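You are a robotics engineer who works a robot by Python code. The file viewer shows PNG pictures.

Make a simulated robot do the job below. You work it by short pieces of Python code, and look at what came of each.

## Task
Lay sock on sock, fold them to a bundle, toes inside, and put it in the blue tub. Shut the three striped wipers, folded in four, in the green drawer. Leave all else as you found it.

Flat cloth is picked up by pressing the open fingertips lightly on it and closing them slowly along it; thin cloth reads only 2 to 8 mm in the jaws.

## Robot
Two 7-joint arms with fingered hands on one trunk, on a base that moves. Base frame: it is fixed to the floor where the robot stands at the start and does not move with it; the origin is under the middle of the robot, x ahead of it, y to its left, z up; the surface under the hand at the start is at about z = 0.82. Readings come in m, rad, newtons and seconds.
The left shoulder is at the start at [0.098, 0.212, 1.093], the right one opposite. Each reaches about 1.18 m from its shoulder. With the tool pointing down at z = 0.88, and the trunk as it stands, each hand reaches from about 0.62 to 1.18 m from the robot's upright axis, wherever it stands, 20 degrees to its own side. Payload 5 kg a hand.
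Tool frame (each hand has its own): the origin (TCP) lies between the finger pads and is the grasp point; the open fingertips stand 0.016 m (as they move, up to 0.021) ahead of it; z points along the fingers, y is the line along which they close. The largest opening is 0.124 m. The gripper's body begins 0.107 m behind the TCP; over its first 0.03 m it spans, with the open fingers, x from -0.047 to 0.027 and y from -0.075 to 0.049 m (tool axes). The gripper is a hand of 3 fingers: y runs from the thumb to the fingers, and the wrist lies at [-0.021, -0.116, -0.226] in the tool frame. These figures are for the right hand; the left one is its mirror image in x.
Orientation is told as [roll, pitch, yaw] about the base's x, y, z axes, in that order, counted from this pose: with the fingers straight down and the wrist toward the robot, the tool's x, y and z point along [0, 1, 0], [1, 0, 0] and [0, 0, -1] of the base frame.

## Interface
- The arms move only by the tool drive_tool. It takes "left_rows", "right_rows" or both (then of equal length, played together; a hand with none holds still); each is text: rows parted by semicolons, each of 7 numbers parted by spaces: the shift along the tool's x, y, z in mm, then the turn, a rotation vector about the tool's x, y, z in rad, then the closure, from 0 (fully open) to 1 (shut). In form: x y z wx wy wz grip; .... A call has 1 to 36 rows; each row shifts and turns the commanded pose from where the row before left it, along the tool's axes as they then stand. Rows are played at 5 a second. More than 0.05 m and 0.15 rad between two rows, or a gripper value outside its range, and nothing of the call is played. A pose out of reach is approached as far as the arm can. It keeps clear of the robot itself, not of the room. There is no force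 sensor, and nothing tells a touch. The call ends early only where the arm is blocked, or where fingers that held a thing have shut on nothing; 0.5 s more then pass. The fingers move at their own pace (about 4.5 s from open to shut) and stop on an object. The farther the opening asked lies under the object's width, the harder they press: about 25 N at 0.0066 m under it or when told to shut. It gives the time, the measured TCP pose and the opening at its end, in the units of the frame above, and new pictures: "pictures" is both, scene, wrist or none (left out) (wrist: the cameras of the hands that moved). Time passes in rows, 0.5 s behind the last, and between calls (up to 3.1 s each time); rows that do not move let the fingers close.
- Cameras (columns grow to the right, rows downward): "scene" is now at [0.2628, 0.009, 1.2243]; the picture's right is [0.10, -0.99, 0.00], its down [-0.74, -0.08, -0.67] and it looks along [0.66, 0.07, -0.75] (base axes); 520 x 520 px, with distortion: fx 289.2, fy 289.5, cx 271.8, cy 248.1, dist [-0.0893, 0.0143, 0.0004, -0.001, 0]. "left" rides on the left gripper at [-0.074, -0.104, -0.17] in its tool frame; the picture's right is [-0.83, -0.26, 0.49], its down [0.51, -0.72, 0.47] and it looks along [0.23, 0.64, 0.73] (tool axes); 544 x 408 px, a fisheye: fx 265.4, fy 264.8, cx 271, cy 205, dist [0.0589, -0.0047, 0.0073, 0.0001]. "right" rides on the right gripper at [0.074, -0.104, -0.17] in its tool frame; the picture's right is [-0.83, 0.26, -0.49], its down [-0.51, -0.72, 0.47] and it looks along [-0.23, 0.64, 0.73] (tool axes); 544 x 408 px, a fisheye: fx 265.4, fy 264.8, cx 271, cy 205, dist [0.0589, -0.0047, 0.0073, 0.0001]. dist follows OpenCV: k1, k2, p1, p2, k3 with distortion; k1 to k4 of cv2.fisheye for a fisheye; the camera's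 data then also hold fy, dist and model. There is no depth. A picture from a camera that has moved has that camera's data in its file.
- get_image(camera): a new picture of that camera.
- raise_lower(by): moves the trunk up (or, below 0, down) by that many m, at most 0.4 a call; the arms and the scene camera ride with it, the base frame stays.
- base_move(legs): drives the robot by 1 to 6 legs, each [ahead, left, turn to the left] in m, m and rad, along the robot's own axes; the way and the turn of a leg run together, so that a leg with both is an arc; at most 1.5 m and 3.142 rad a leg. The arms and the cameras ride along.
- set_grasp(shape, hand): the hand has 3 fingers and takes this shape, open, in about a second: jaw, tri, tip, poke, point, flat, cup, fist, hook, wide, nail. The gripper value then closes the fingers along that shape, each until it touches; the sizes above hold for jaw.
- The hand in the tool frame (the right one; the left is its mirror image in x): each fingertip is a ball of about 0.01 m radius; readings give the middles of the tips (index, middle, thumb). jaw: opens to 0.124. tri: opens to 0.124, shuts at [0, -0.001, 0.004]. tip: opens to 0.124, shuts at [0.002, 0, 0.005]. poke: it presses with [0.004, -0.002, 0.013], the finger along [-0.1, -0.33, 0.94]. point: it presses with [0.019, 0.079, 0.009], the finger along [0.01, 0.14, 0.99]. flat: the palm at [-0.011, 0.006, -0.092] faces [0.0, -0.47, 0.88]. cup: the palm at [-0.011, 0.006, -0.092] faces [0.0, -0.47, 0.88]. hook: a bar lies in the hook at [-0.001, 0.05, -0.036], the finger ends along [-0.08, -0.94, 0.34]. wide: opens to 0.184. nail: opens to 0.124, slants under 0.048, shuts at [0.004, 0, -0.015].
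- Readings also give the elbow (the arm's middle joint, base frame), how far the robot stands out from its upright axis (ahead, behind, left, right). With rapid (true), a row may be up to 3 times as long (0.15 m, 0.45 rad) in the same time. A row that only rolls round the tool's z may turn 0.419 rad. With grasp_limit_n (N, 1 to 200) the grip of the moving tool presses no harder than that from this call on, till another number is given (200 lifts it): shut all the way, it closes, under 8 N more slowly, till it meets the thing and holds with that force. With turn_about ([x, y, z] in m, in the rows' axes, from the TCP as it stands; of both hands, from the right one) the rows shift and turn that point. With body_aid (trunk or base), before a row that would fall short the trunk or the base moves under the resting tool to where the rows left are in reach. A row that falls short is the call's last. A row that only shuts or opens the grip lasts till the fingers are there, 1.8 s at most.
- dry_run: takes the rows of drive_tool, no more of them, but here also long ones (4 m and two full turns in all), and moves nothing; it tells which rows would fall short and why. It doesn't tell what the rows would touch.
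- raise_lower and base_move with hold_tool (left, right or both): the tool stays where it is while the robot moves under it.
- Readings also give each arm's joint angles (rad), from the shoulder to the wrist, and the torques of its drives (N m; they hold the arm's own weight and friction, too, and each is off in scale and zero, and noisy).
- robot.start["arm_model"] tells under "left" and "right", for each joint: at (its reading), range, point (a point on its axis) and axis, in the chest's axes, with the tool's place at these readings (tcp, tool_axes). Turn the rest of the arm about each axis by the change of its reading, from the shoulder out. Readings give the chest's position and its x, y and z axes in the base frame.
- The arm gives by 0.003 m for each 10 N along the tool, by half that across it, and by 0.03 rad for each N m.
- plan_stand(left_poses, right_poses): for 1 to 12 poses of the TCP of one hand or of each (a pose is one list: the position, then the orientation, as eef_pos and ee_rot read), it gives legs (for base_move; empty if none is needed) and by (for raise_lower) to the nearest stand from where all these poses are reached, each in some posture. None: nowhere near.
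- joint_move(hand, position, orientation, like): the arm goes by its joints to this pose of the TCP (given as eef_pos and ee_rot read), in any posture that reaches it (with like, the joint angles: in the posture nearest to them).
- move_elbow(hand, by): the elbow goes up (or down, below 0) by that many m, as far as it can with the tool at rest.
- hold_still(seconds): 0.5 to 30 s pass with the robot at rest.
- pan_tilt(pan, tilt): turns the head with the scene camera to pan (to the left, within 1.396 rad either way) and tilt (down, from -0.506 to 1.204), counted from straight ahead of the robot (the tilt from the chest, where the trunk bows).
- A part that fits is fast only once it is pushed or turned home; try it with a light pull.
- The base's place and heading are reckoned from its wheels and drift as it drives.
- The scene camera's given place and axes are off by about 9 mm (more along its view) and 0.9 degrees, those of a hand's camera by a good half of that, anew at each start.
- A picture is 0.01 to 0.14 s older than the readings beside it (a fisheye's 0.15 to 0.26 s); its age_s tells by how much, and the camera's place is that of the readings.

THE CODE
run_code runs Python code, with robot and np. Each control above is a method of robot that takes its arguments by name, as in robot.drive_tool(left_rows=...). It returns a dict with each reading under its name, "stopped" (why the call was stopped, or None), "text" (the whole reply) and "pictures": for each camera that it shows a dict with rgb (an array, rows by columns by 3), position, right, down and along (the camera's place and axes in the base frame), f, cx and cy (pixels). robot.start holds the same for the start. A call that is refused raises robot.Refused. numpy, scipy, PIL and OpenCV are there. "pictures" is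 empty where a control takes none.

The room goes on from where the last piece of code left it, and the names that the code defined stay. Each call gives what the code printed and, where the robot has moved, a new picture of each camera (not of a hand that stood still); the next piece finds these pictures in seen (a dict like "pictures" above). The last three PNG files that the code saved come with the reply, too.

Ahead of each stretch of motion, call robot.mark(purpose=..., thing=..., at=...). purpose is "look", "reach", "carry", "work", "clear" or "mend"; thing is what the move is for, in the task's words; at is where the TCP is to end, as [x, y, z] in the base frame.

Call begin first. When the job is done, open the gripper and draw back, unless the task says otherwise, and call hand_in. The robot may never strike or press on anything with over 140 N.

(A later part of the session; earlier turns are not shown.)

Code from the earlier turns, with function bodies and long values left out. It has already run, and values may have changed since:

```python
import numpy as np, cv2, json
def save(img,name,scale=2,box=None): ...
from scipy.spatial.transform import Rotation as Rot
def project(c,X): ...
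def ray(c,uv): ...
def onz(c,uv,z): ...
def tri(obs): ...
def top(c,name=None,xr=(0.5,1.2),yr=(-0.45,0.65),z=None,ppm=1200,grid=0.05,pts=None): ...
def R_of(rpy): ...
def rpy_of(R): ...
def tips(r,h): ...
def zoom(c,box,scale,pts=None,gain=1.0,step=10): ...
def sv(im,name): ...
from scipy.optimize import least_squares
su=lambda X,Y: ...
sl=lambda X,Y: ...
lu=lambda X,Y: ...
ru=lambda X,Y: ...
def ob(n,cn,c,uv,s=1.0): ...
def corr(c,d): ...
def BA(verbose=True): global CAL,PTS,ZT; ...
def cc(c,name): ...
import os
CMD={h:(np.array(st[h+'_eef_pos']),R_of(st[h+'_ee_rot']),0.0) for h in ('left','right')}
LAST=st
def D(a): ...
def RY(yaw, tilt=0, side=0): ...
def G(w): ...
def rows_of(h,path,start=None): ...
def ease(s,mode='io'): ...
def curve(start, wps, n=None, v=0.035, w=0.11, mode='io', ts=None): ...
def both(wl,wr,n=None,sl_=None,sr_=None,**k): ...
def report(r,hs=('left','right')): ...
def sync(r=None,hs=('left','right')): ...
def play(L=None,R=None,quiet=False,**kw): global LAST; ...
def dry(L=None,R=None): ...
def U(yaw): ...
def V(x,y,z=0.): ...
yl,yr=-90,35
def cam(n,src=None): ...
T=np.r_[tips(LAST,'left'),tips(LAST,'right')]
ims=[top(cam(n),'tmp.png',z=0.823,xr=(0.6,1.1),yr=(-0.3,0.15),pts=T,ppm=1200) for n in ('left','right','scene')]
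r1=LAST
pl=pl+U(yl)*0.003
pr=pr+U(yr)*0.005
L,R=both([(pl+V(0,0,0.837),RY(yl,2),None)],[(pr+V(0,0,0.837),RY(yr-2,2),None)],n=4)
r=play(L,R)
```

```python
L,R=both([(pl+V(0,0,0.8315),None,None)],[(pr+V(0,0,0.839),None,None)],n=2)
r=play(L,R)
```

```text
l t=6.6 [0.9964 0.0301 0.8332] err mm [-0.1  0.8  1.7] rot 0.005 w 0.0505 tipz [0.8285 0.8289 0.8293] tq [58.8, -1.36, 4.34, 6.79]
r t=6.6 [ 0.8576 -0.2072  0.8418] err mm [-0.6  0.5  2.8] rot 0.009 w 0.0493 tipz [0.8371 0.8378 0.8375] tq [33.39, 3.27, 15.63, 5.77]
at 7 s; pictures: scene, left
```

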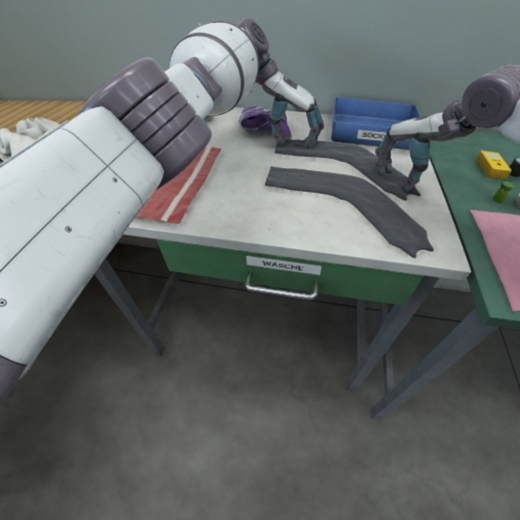

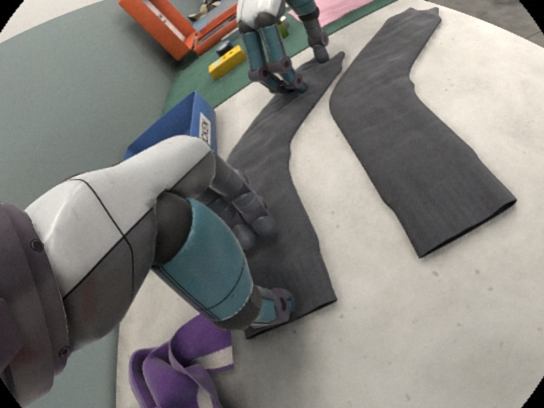

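```python
def yflat(R):
    y=R[:,1].copy();y[2]=0;return y/np.linalg.norm(y)
def pinch(s,k=1.0,n=None,dz=0,hold=2,g1=1.0,wend=0.006):
    # close from state s; k=+1 keeps the fingers in place, -1 the thumb, 0 closes about the middle
    p,R,g=s;n=n or int(np.ceil((g1-g)/0.04));w0=(1-g)*0.124;out=[]
    for i in range(1,n+1):
        gg=g+(g1-g)*i/n;w=max((1-gg)*0.124,wend)
        out.append((p+yflat(R)*k*(w0-w)/2+V(0,0,dz*min(1,i/2)),R,gg))
    return out+[out[-1]]*hold
L=pinch(CMD['left'],1,n=11,dz=-0.001);R=pinch(CMD['right'],1,n=11)
r=play(L,R)
print(r['left_fingertips'],r['right_fingertips'])
```

```text
l t=10.1 [0.9953 0.0078 0.8316] err mm [-1.2  0.5  1.1] rot 0.005 w 0.0049 tipz [0.8279 0.8292 0.831 ] tq [57.1, -0.52, 3.8, 6.87]
r t=10.1 [ 0.8767 -0.1955  0.8401] err mm [0.  0.2 1.1] rot 0.005 w 0.0038 tipz [0.8362 0.8374 0.8408] tq [36.8, 4.59, 17.52, 6.35]
[[-0.0084, 0.01, 0.004], [0.0158, 0.01, 0.0028], [0.0013, -0.0035, 0.0005]] [[0.0079, 0.0083, 0.0042], [-0.0149, 0.0063, 0.0029], [-0.0012, -0.0005, -0.0007]]
at 10 s; pictures: scene, right, left
```

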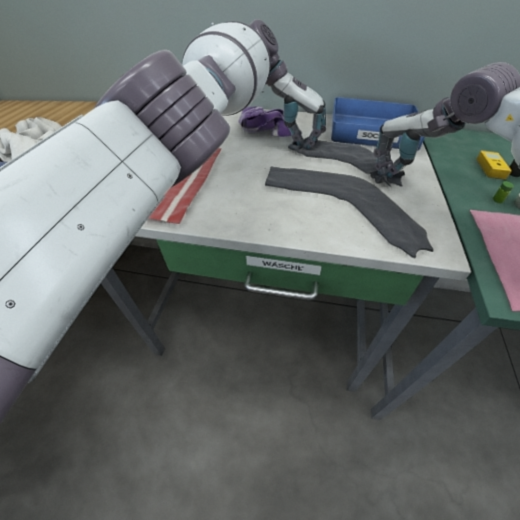

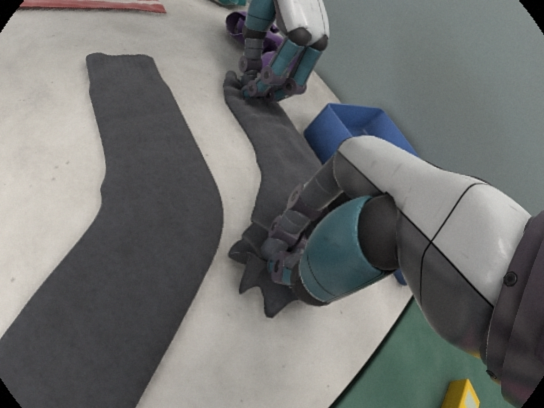

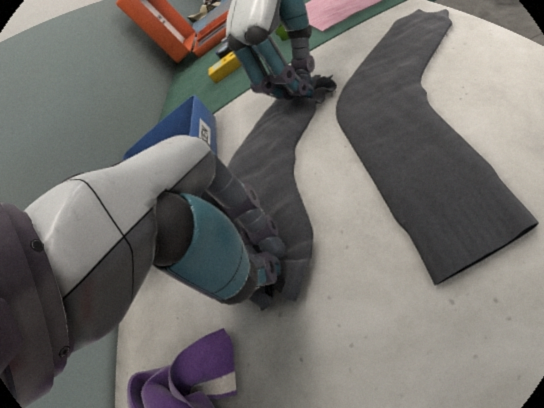

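```python
Rs=Rot.from_euler('z',D(-3.9)).as_matrix()
Tf=lambda p: V(0.851,0.0848)+Rs@(V(p[0],p[1])-V(0.9965,0.0787))
pl0,pr0=CMD['left'][0].copy(),CMD['right'][0].copy()
tl,tr=Tf(pl0),Tf(pr0);nrm=V(0.83,-0.56)
print(tl,tr)
robot.mark(purpose='carry',thing='far sock onto near sock',at=[float(tl[0]),float(tl[1]),0.84])
L,R=both([(pl0+V(-0.01,-0.005,0.06),None,None),(tl+nrm*0.07+V(0,0,0.94),RY(yl-3.9,2),None)],
         [(pr0+V(-0.01,-0.005,0.06),None,None),(tr+nrm*0.07+V(0,0,0.946),RY(yr-2-3.9,2),None)],n=9)
r=play(L,R)
```

```text
[0.8461 0.0136 0.    ] [ 0.7128 -0.1809  0.    ]
l t=12.5 [ 0.9043 -0.0252  0.9405] err mm [0.1 0.4 0.5] rot 0.004 w 0.0046 tipz [0.9376 0.938  0.9399] tq [55.42, -0.79, 12.67, 5.73]
r t=12.5 [ 0.7707 -0.2197  0.9464] err mm [-0.2  0.4  0.4] rot 0.004 w 0.002 tipz [0.9426 0.9452 0.9455] tq [32.41, 2.99, 17.81, 4.39]
at 13 s; pictures: scene, right, left
```

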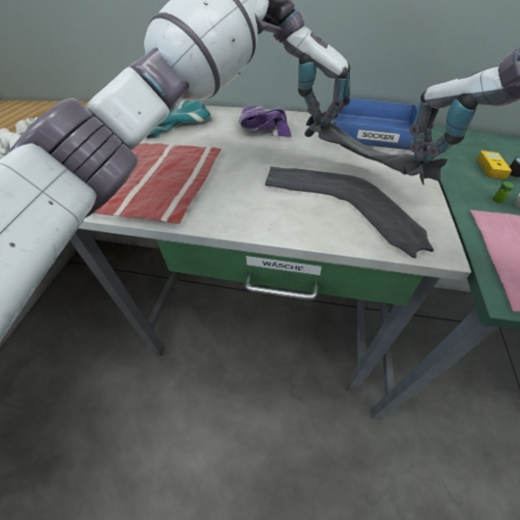

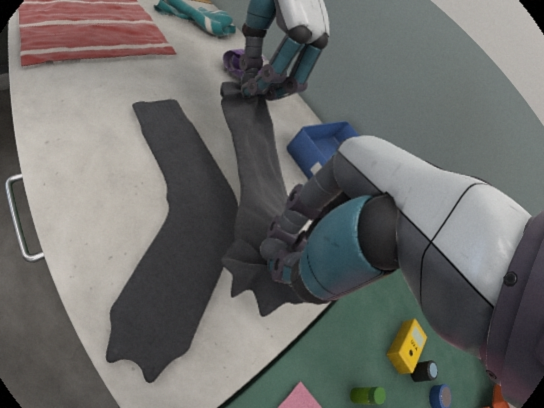

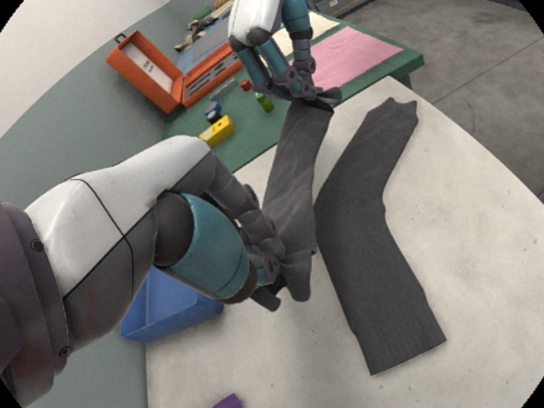

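```python
sv(np.hstack([zoom(cam('left'),(200,50,440,330),3,gain=1.3),zoom(cam('right'),(120,60,360,340),3,gain=1.3)]),'a1.png')
sv(zoom(cam('scene'),(120,70,480,270),4,gain=1.2),'a2.png')
```

```text
at 13 s; pictures: a1.png, a2.png
```

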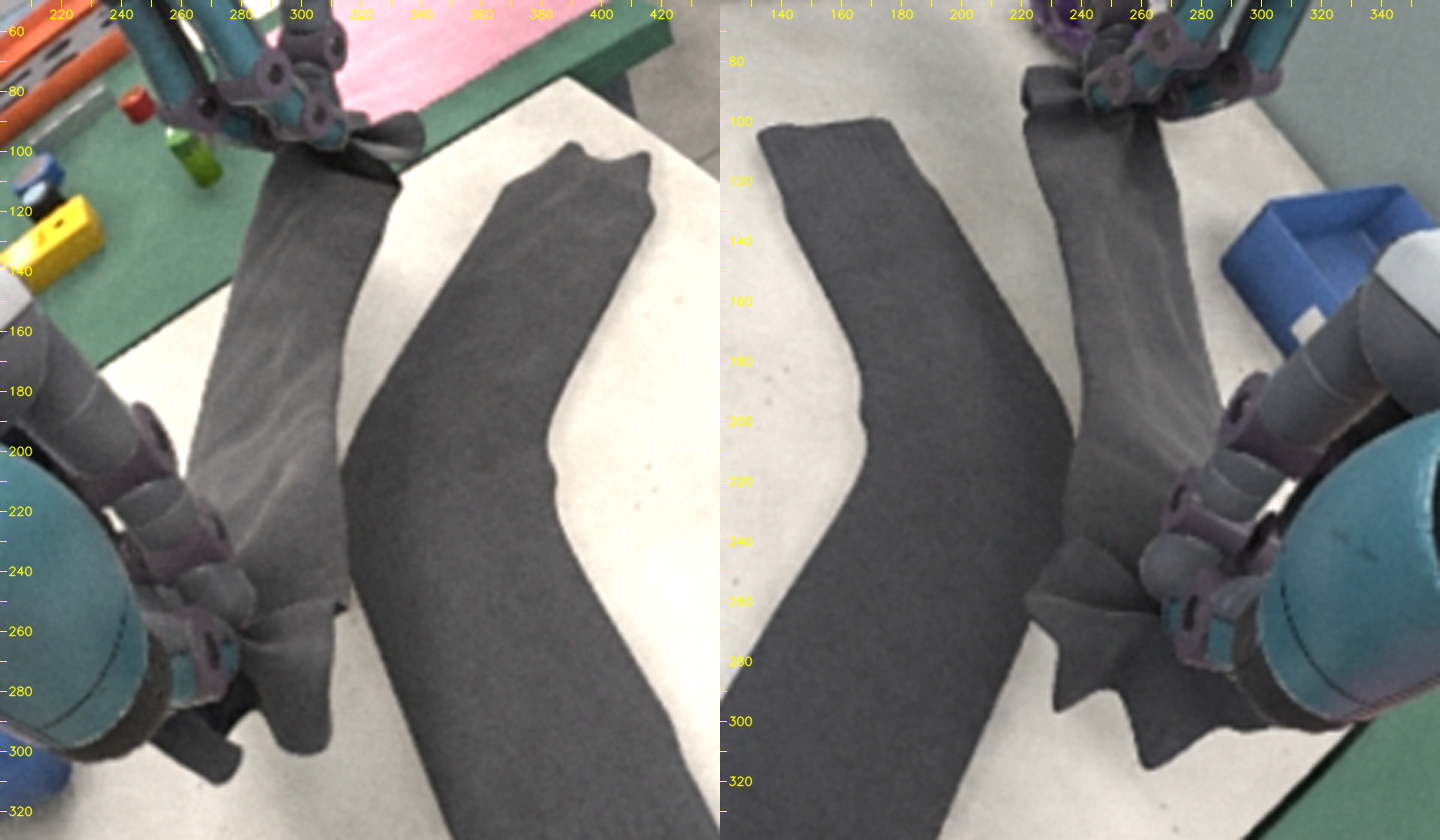

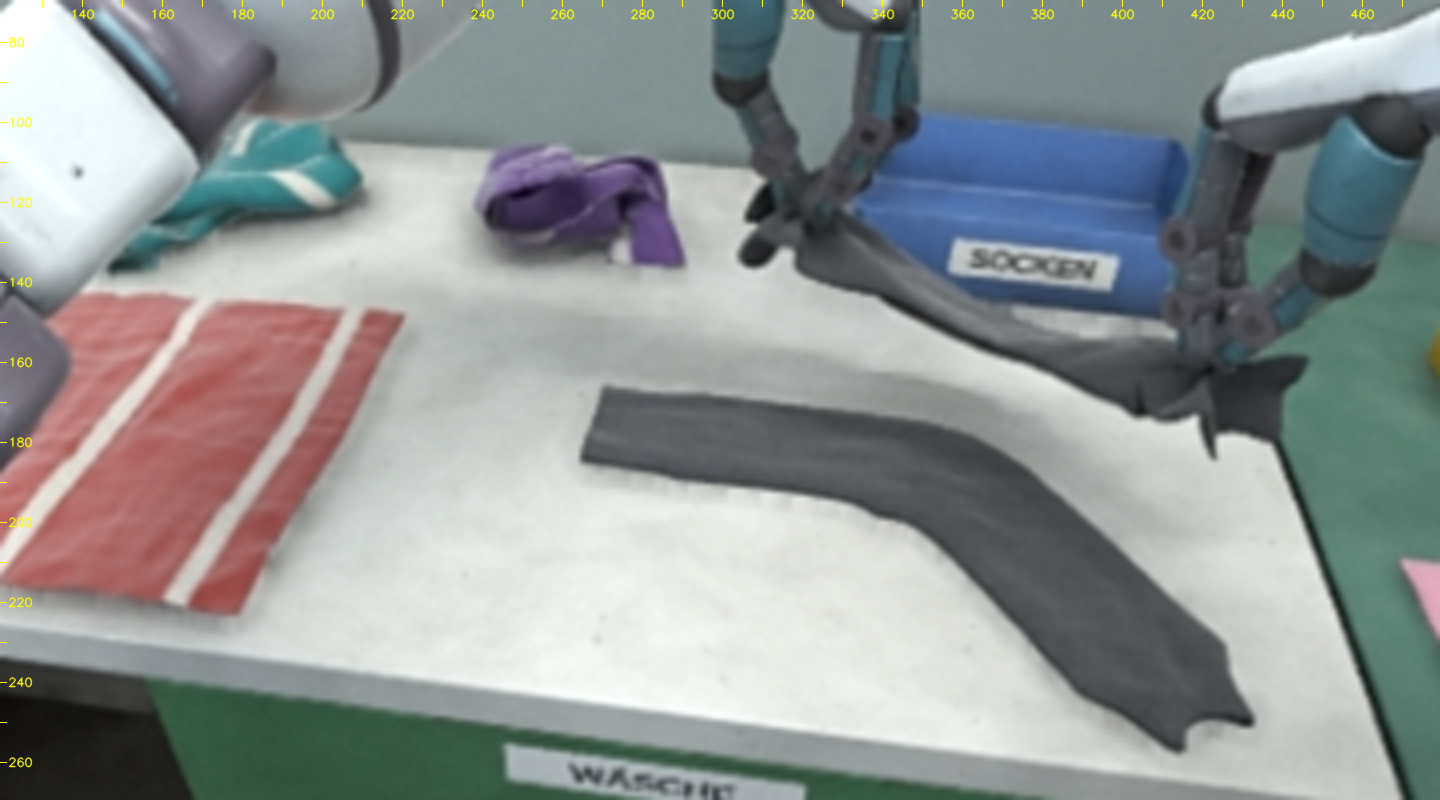

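```python
L,R=both([(tl+nrm*0.022+V(0,0,0.905),None,None),(tl+nrm*0.003+V(0,0,0.86),None,None),(tl+V(0,0,0.837),None,None)],
         [(tr+nrm*0.022+V(0,0,0.912),None,None),(tr+nrm*0.003+V(0,0,0.867),None,None),(tr+V(0,0,0.844),None,None)],n=9)
r=play(L,R)
def tops(names=('left','right','scene'),xr=(0.6,1.0),yr=(-0.3,0.15),z=0.825,ppm=1200,fn='a1.png',pts=None,gain=1.0):
    ims=[top(cam(n),'tmp.png',z=z,xr=xr,yr=yr,pts=pts,ppm=ppm) for n in names]
    os.remove('tmp.png');sv(np.clip(np.hstack(ims)*gain,0,255).astype(np.uint8),fn)
tops()
```

```text
l t=15.3 [0.8462 0.0137 0.8374] err mm [0.1 0.1 0.4] rot 0.003 w 0.0046 tipz [0.8345 0.8349 0.8368] tq [51.15, 2.19, 14.76, 6.41]
r t=15.3 [ 0.7121 -0.1814  0.8439] err mm [-0.7 -0.5 -0.1] rot 0.006 w 0.0017 tipz [0.84   0.8427 0.843 ] tq [28.17, 5.59, 16.66, 5.38]
at 15 s; pictures: scene, right, left, a1.png
```

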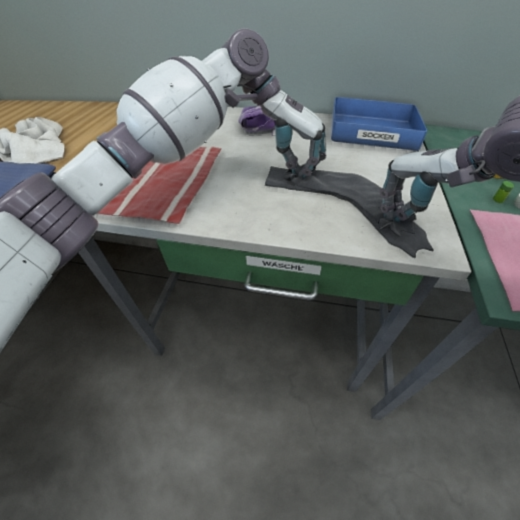

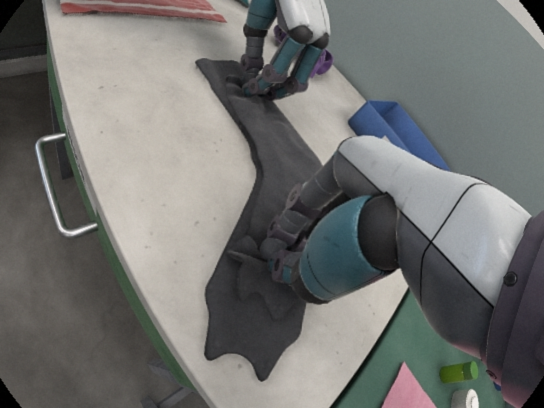

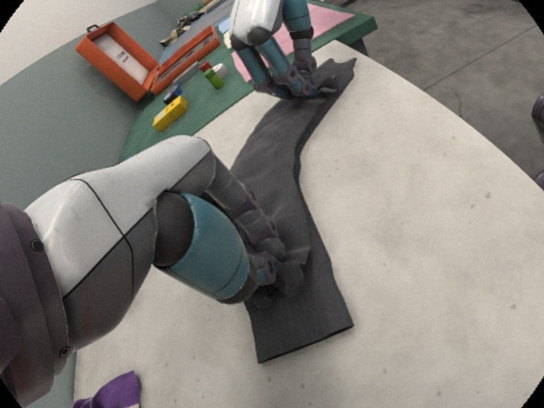

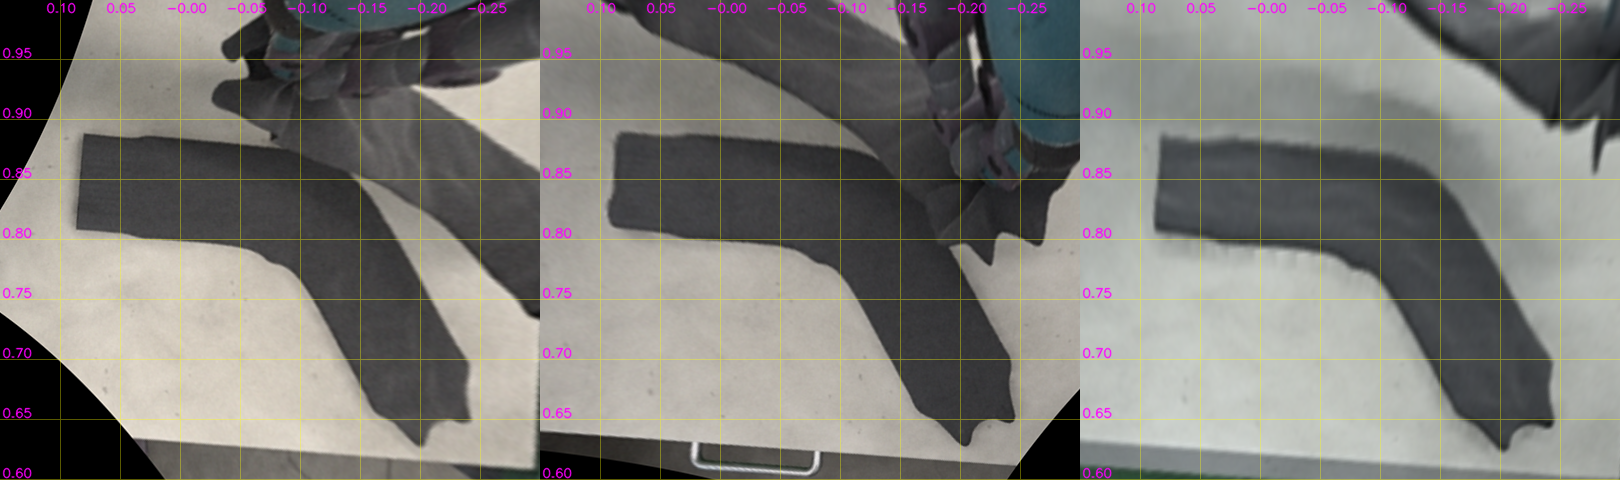

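```python
def unpinch(s,w1=0.05,k=1.0,n=None,dz=0,wend=0.006):
    p,R,g=s;g1=G(w1);n=n or int(np.ceil((g-g1)/0.04));out=[]
    for i in range(1,n+1):
        gg=g+(g1-g)*i/n;w=max((1-gg)*0.124,wend)
        out.append((p-yflat(R)*k*(w-wend)/2+V(0,0,dz*min(1,i/2)),R,gg))
    return out
robot.mark(purpose='clear',thing='upper sock',at=[0.846,0.035,0.87])
L=unpinch(CMD['left'],0.052,n=11,dz=-0.0005);R=unpinch(CMD['right'],0.052,n=11,dz=-0.001)
r=play(L,R)
L,R=both([(CMD['left'][0]+V(0,0.005,0.04),None,None)],[(CMD['right'][0]+V(0,0,0.03),None,None)],n=3)
r=play(L,R,pictures='both')
def camr(n): return cam(n,LAST['pictures'])
def tops(names=('left','right','scene'),xr=(0.6,1.0),yr=(-0.3,0.15),z=0.825,ppm=1200,fn='a1.png',pts=None,gain=1.0,src=None):
    ims=[top(cam(n,src),'tmp.png',z=z,xr=xr,yr=yr,pts=pts,ppm=ppm) for n in names]
    os.remove('tmp.png');sv(np.clip(np.hstack(ims)*gain,0,255).astype(np.uint8),fn)
tops(src=r['pictures'],z=0.827,gain=1.2)
```

```text
l t=18.0 [0.8473 0.0374 0.8366] err mm [-0.4  0.9  0.1] rot 0.003 w 0.0478 tipz [0.8328 0.8328 0.8322] tq [51.06, 2.55, 14.25, 5.64]
r t=18.0 [ 0.6931 -0.1921  0.8436] err mm [ 0.4 -0.1  0.6] rot 0.005 w 0.0528 tipz [0.8398 0.8395 0.8385] tq [26.65, 5.7, 16.28, 4.96]
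l t=19.1 [0.847  0.0421 0.8767] err mm [-0.7  0.6  0.2] rot 0.003 w 0.051 tipz [0.8729 0.8729 0.8712] tq [51.57, 2.26, 14.13, 6.16]
r t=19.1 [ 0.6918 -0.1926  0.8724] err mm [-0.9 -0.6 -0.6] rot 0.005 w 0.0513 tipz [0.8685 0.8683 0.8686] tq [26.73, 4.84, 16.67, 4.75]
at 19 s; pictures: scene, right, left, a1.png
```

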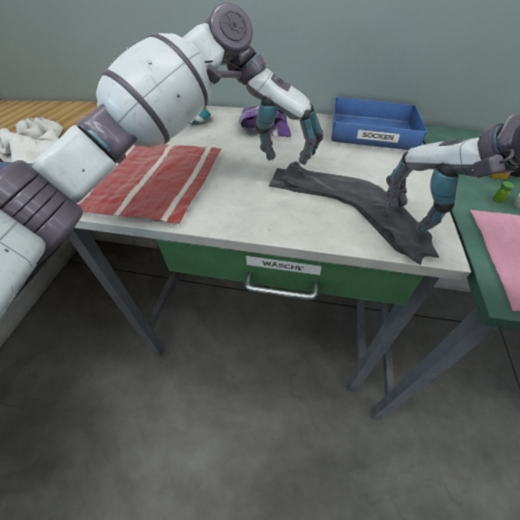

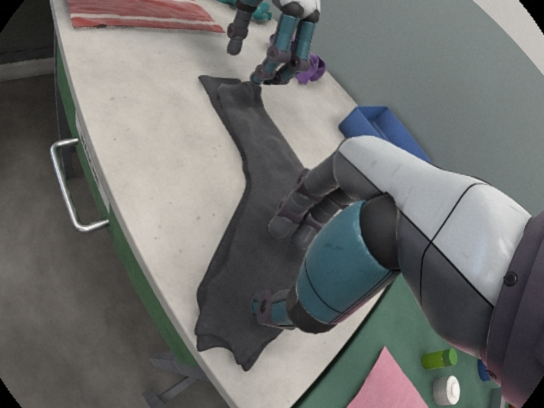

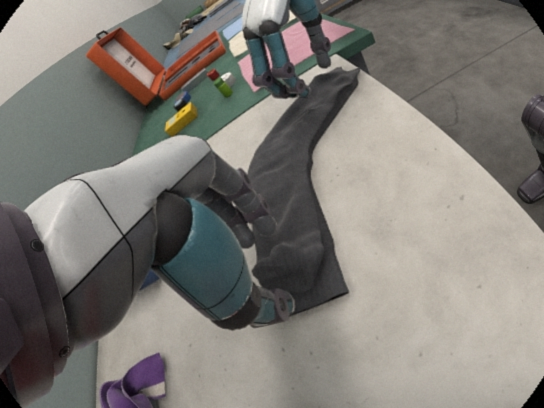

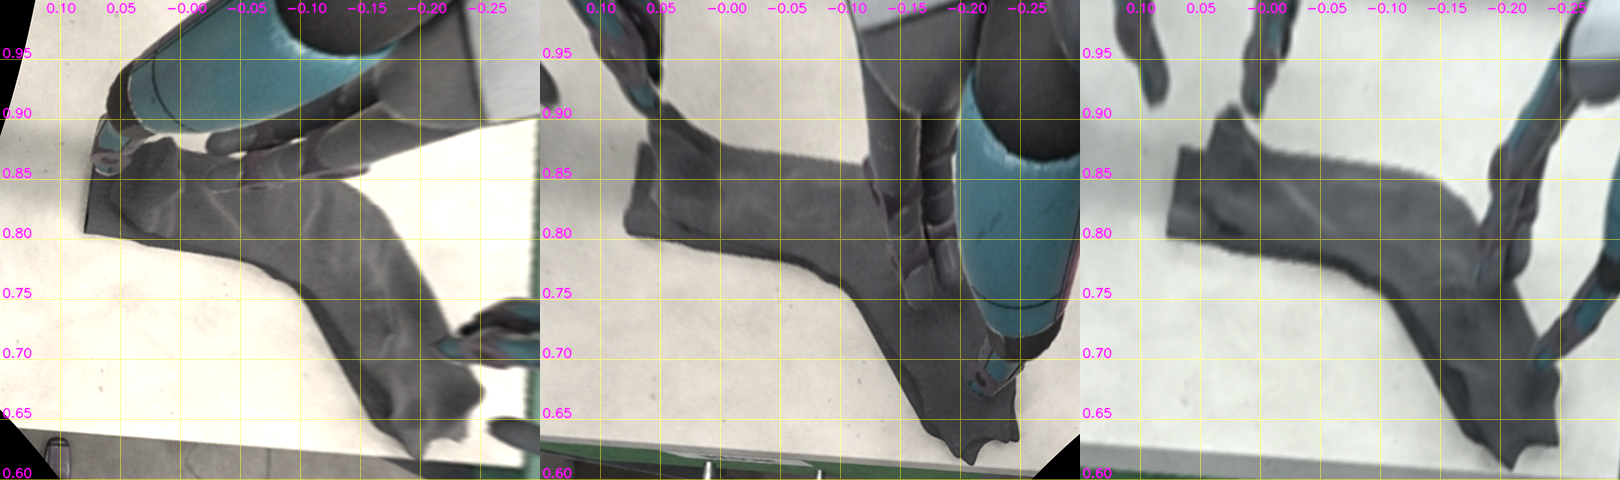

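```python
sv(np.hstack([zoom(cam('left'),(230,190,370,340),5,gain=1.7),zoom(cam('right'),(170,30,310,180),5,gain=1.7)]),'a1.png')
sv(zoom(cam('scene'),(250,140,460,280),6,gain=1.4),'a2.png')
```

```text
at 19 s; pictures: a1.png, a2.png
```

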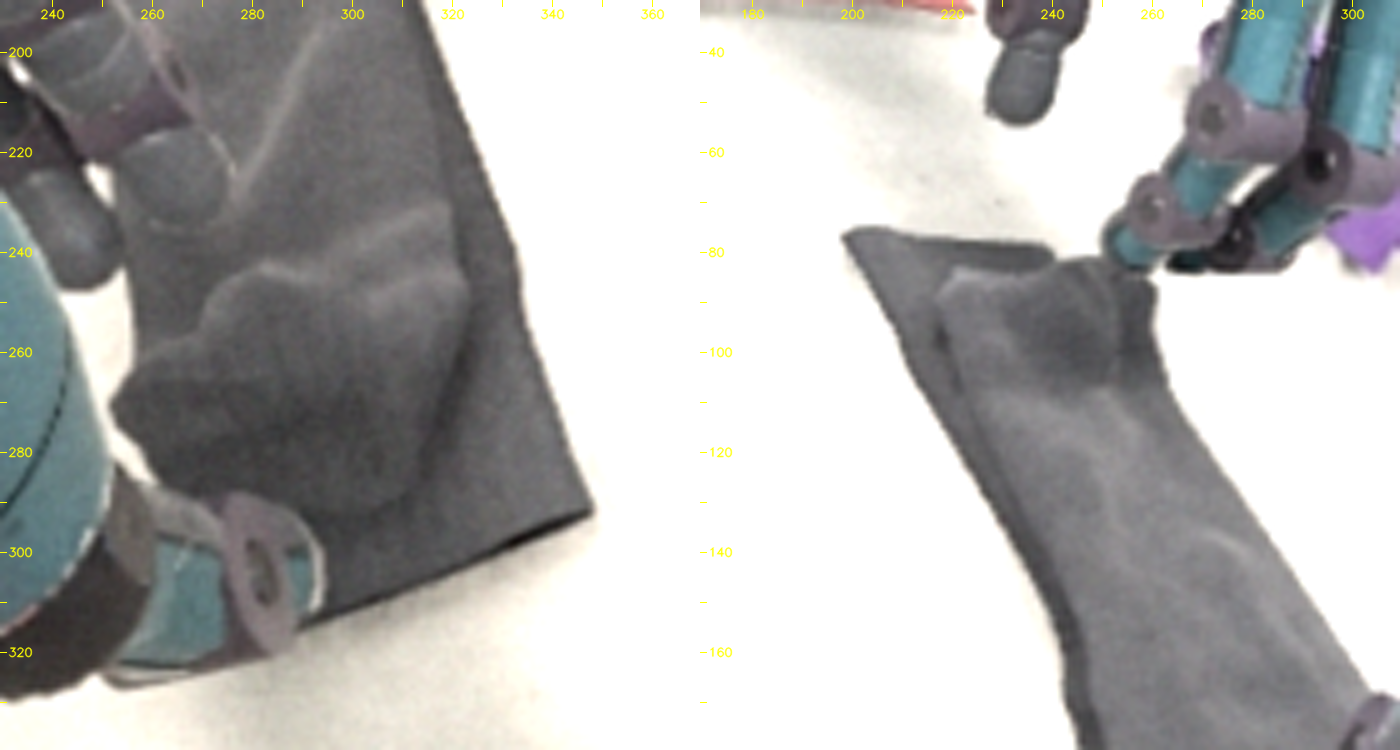

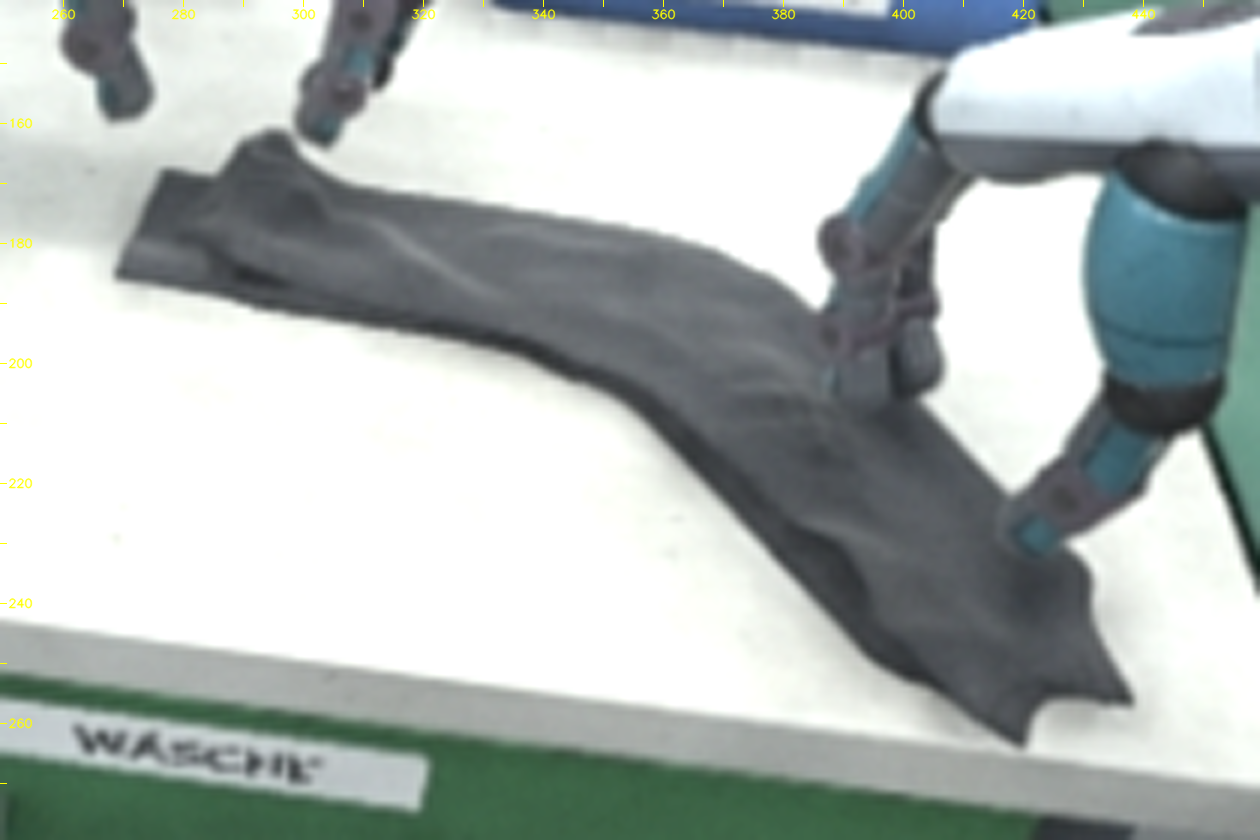

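```python
AM=robot.start['arm_model']
def fk(h,q,r=None,full=False):
    r=r or LAST;m=AM[h];Rm=np.eye(3);t=np.zeros(3);pts=[];ax=[]
    for i in range(7):
        a=np.array(m['axis'][i]);p=np.array(m['point'][i])
        pts.append(Rm@p+t);ax.append(Rm@a)
        Ri=Rot.from_rotvec(a/np.linalg.norm(a)*(q[i]-m['at'][i])).as_matrix()
        t=Rm@(p-Ri@p)+t;Rm=Rm@Ri
    C=np.array(r['chest axes']).T;c0=np.array(r['chest position'])
    p=C@(Rm@np.array(m['tcp'])+t)+c0;R=C@Rm@np.array(m['tool_axes']).T
    if full: return p,R,np.array(pts)@C.T+c0,np.array(ax)@C.T
    return p,R
def ik(h,p,R,q0,r=None):
    lo,hi=np.array(AM[h]['range']).T;q0=np.clip(np.array(q0,float),lo+1e-3,hi-1e-3)
    def f(q):
        a,A=fk(h,q,r);return np.r_[(a-p)*100,Rot.from_matrix(A.T@R).as_rotvec()*30,(q-q0)*0.05]
    s=least_squares(f,q0,bounds=(lo,hi));a,A=fk(h,s.x,r)
    return s.x,np.linalg.norm(a-p),Rot.from_matrix(A.T@R).magnitude()
for h in ('left','right'):
    q=LAST[h+'_joint angles'];print(q,fk(h,q)[0],LAST[h+'_eef_pos'])
toe=V(0.621,-0.228);yr=28
p0=toe+U(yr)*(0.016+0.036)
R=curve(CMD['right'],[(p0+V(0,0,0.843),RY(yr,2),None),(p0+U(yr)*0.022+V(0,0,0.843),None,None),(V(0.735,-0.165,0.92),RY(40,-10),None),(V(0.785,-0.105,0.86),RY(54,-25),None)],n=20)
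q=LAST['right_joint angles']
for p,Q,g in R[::2]:
    q,e,er=ik('right',p,Q,q);print(q.round(2),round(e,4),round(er,3))
L=curve(CMD['left'],[(V(0.845,0.10,0.88),None,None)],n=20)
r=dry(L,R)
```

```text
[1.857, 0.447, -0.927, 1.283, 1.663, -1.515, -0.901] [0.8472 0.0422 0.877 ] [0.847, 0.0421, 0.8767]
[1.929, 1.112, -1.243, 2.152, -1.965, 1.117, -2.578] [ 0.6916 -0.1927  0.8718] [0.6918, -0.1926, 0.8724]
[ 1.91  1.14 -1.25  2.18 -1.99  1.1  -2.56] 0.0 0.0
[ 1.88  1.17 -1.26  2.21 -2.03  1.08 -2.53] 0.0 0.0
[ 1.88  1.14 -1.26  2.19 -2.04  1.08 -2.53] 0.0 0.0
[ 1.92  1.07 -1.26  2.11 -1.96  1.13 -2.61] 0.0 0.0
[ 2.    0.99 -1.25  2.01 -1.82  1.24 -2.74] 0.0 0.0
[ 2.06  0.91 -1.24  1.9  -1.72  1.34 -2.85] 0.0 0.0
[ 2.09  0.83 -1.27  1.81 -1.68  1.41 -2.94] 0.0 0.0
[ 2.25  0.77 -1.5   1.73 -1.57  1.34 -3.  ] 0.0009 0.005
[ 2.28  0.7  -1.57  1.68 -1.57  1.34 -3.  ] 0.0078 0.045
[ 2.29  0.65 -1.63  1.65 -1.57  1.33 -3.  ] 0.0131 0.076
right hand would fall short: row 16, 17, 18, 19, 20 (row 16: joint 7 at its end (1 is at the shoulder); short by 0.012 m and 0.035 rad; another posture of the arm reaches the last pose; with body_aid the robot looks for a place from which the rows are in reach)
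left fingertips at the last pose, as now bent (base frame): [[0.834, 0.065, 0.876], [0.858, 0.063, 0.876], [0.849, 0.137, 0.874]]
right fingertips at the last pose, as now bent (base frame): [[0.795, -0.076, 0.84], [0.815, -0.091, 0.84], [0.764, -0.134, 0.873]]
at 19 s; pictures: scene
```

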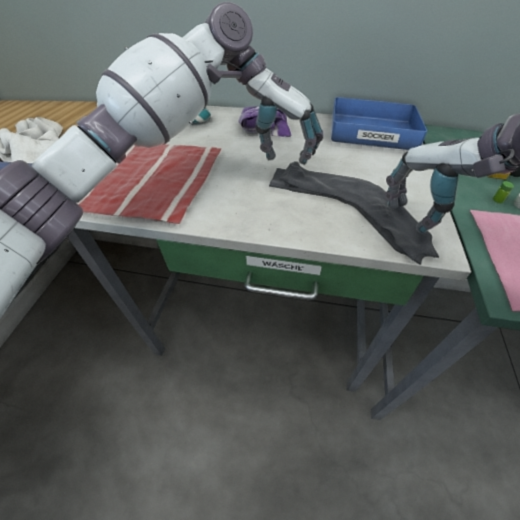

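```python
yr=23
p0=toe+U(28)*(0.016+0.036)
robot.mark(purpose='reach',thing='toes of both socks',at=[float(p0[0]),float(p0[1]),0.841])
L,R=both([(V(0.845,0.11,0.875),RY(-97,2),G(0.056))],[(p0+V(0.003,0.002,0.855),RY(yr,2),None),(p0+V(0,0,0.841),RY(yr,2),None)],n=5)
r=play(L,R)
R=pinch(CMD['right'],0.8,n=11,dz=-0.001)
r=play(R=R)
print(r['right_fingertips'])
```

```text
l t=20.5 [0.8449 0.111  0.8752] err mm [-0.1  1.   0.2] rot 0.003 w 0.0545 tipz [0.8713 0.8711 0.8707] tq [50.9, 4.33, 14.73, 5.84]
r t=20.5 [ 0.6666 -0.2046  0.8417] err mm [-0.3 -1.   0.7] rot 0.005 w 0.0519 tipz [0.8383 0.8379 0.8376] tq [23.24, 6.01, 15.61, 5.35]
r t=23.6 [ 0.6837 -0.1968  0.841 ] err mm [-0.2 -0.4  1. ] rot 0.005 w 0.0084 tipz [0.8381 0.8385 0.8398] tq [24.87, 5.85, 14.32, 5.49]
[[0.0075, 0.0129, 0.0034], [-0.0155, 0.0111, 0.0029], [0.0024, -0.008, 0.0009]]
at 24 s; pictures: scene, right, left
```

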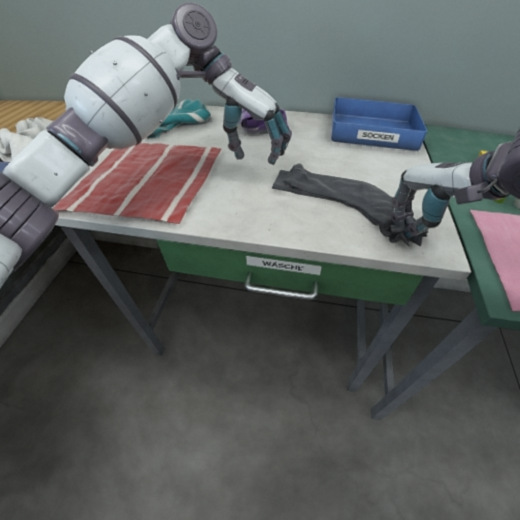

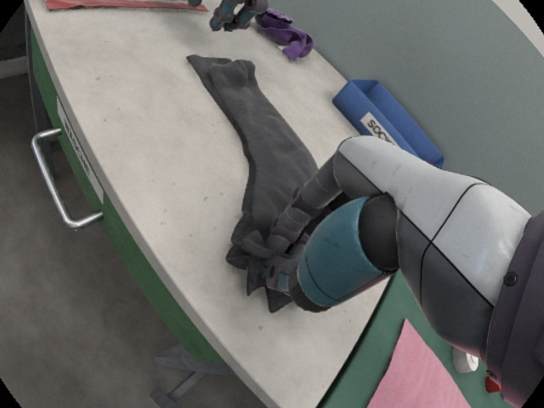

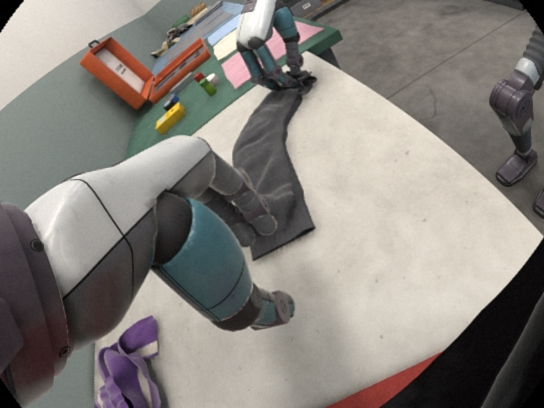

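```python
robot.mark(purpose='work',thing='socks: fold the toes in',at=[0.785,-0.112,0.862])
R=curve(CMD['right'],[(V(0.695,-0.191,0.885),RY(25,-3),None),(V(0.742,-0.157,0.905),RY(34,-15),None),(V(0.778,-0.12,0.885),RY(40,-26),None),(V(0.787,-0.110,0.864),RY(41,-32),None)],n=12)
r=play(R=R,pictures='both')
pl_=robot.get_image(camera='left');print(pl_.keys())
```

```text
r t=26.4 [ 0.7874 -0.1102  0.8634] err mm [ 0.4 -0.2 -0.6] rot 0.002 w 0.0035 tipz [0.8522 0.8552 0.8656] tq [43.72, 0.72, 17.47, 5.59]
dict_keys(['stopped', 'text', 'taken', 'pictures'])
at 27 s; pictures: scene, right
```

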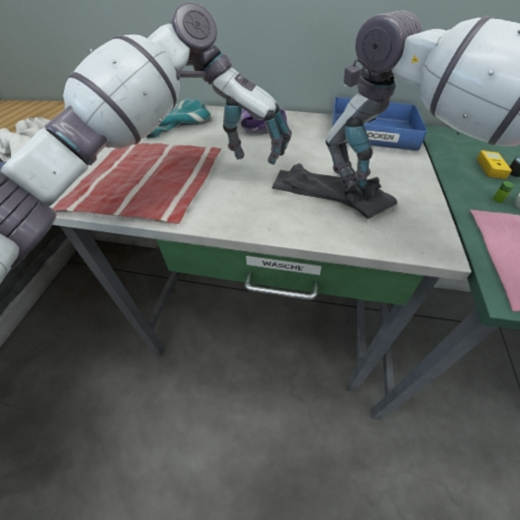

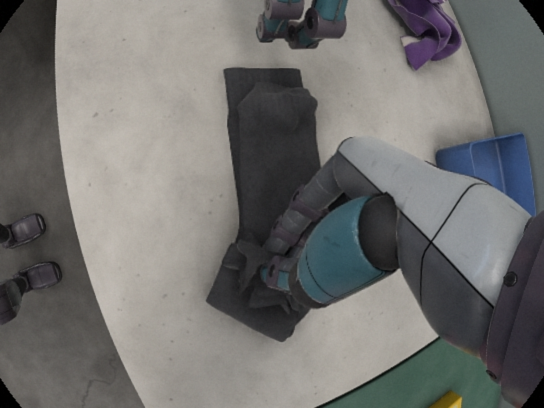

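```python
def grab(n): return cc(robot.get_image(camera=n)['pictures'][n],n)
cl=cc(pl_['pictures']['left'],'left')
sv(np.hstack([zoom(cl,(210,60,350,210),5,gain=1.7),zoom(cam('right'),(190,200,330,350),5,gain=1.9)]),'a1.png')
sv(zoom(cam('scene'),(260,140,420,230),8,gain=1.6),'a2.png')
tops(('right','scene'),xr=(0.65,0.95),yr=(-0.25,0.12),ppm=1800,fn='a3.png',gain=1.3)
```

```text
at 27 s; pictures: a1.png, a2.png, a3.png
```

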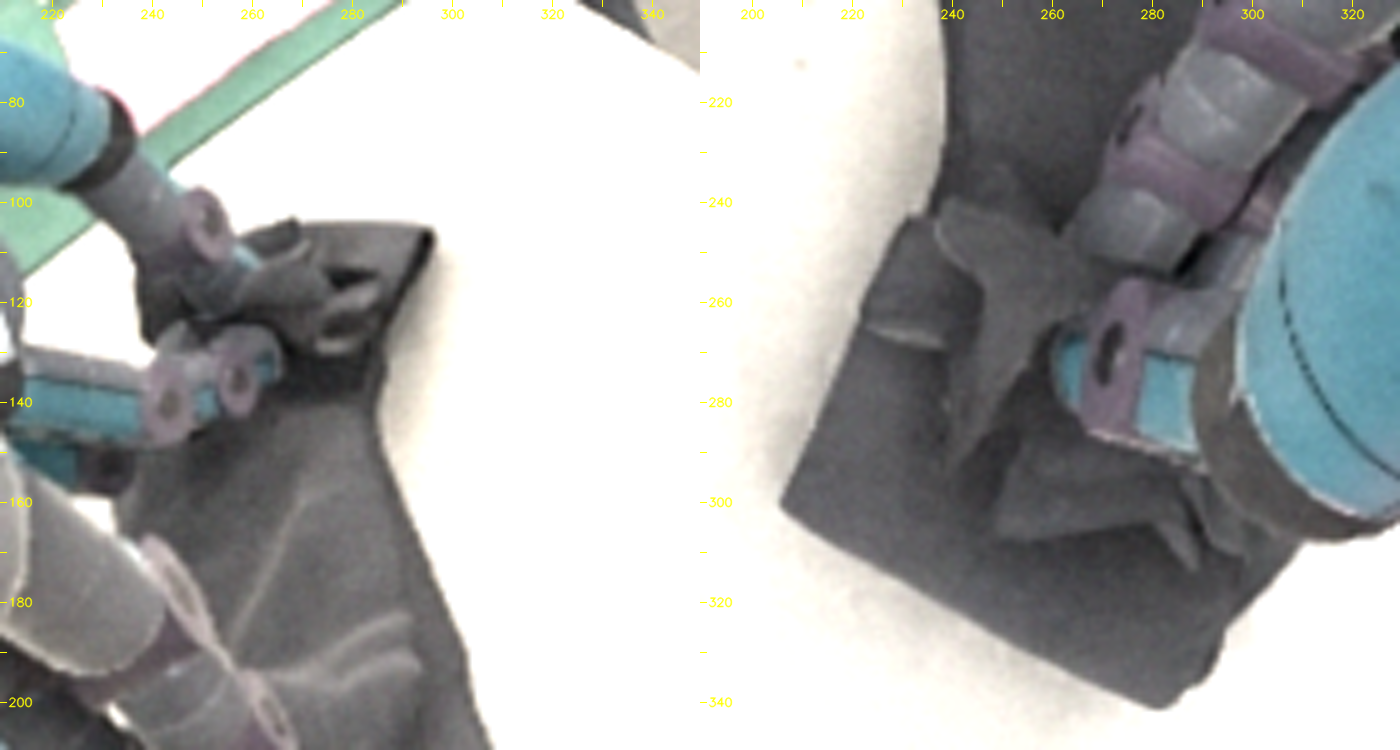

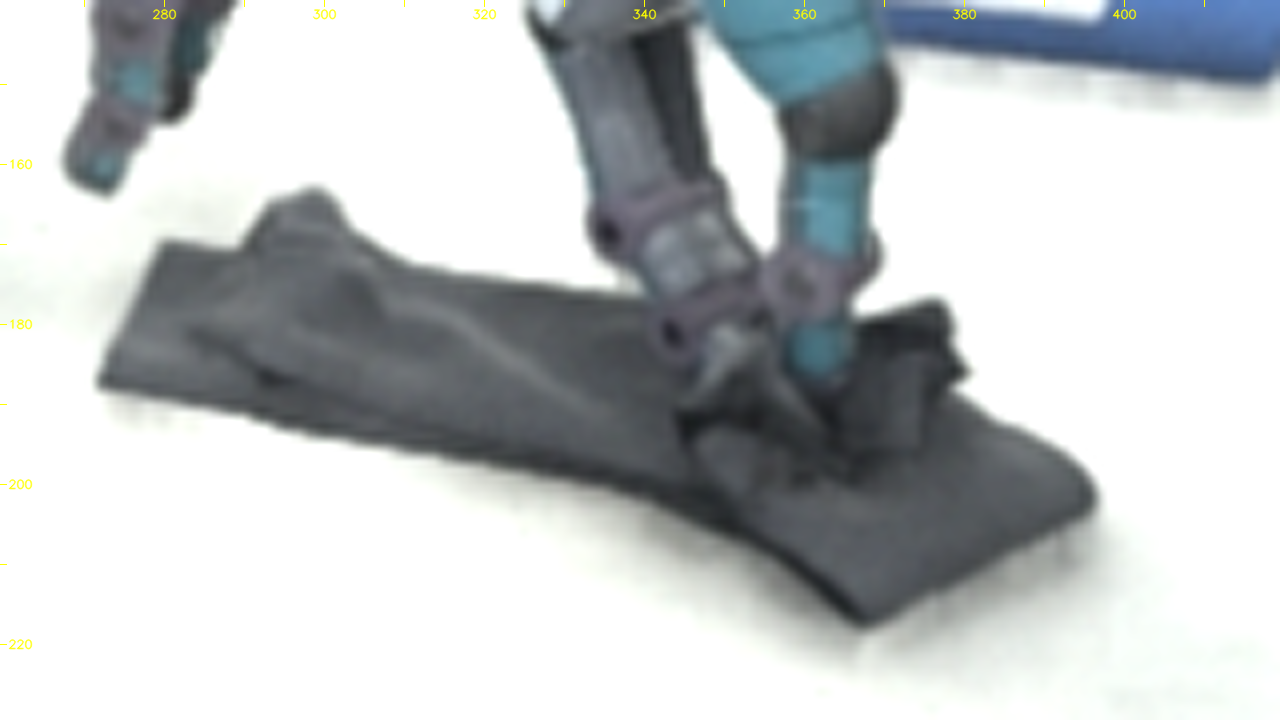

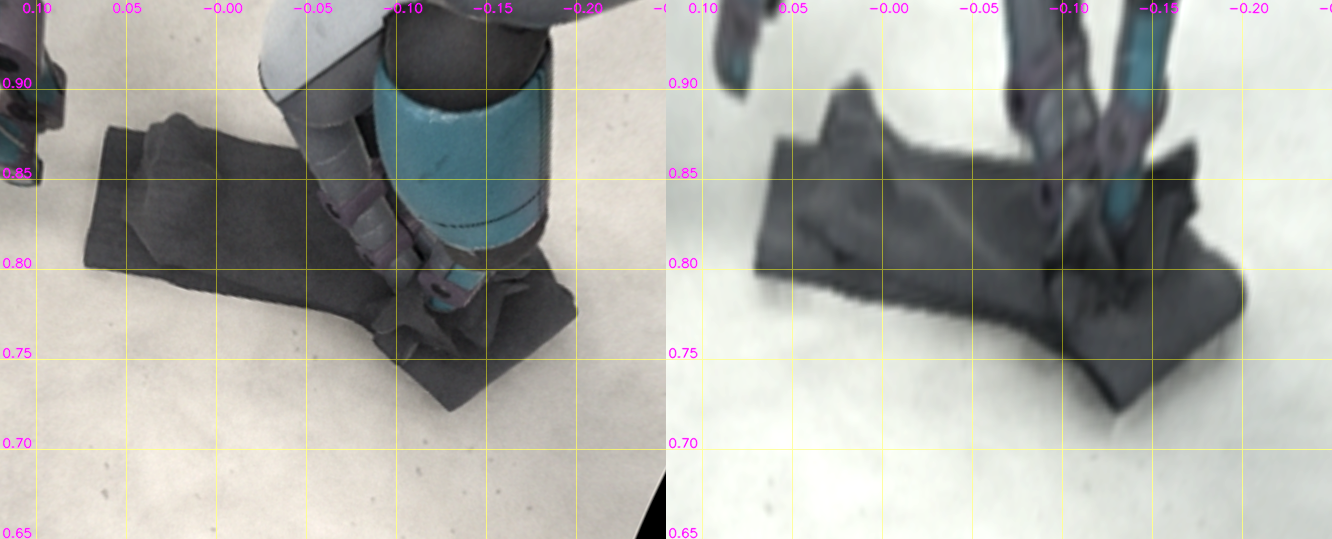

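```python
p,Q,g=CMD['right']
robot.mark(purpose='clear',thing='socks',at=[0.77,-0.17,0.95])
R=[]
for i in range(1,7):
    gg=1-0.045*i;R.append((p-Q[:,1]*(1-gg)*0.124/2*0.8,Q,gg))
R+=curve(R[-1],[(R[-1][0]+V(-0.008,-0.012,0.04),RY(38,-25),G(0.055)),(V(0.765,-0.20,0.95),RY(25,-10),G(0.075))],n=7)
r=play(R=R,pictures='both')
cl=grab('left')
sv(np.hstack([zoom(cl,(210,60,350,210),5,gain=1.7),zoom(camr('right'),(150,90,290,240),5,gain=1.9)]),'a1.png')
sv(zoom(camr('scene'),(260,140,420,230),8,gain=1.6),'a2.png')
tops(('right','scene'),xr=(0.65,0.95),yr=(-0.25,0.12),ppm=1800,fn='a3.png',gain=1.3,src=r['pictures'],z=0.83)
```

```text
r t=30.0 [ 0.765  -0.2005  0.9488] err mm [ 0.  -0.5 -1.2] rot 0.005 w 0.0594 tipz [0.9369 0.9364 0.953 ] tq [34.75, 0.31, 17.3, 3.87]
at 30 s; pictures: scene, right, a1.png, a2.png, a3.png
```

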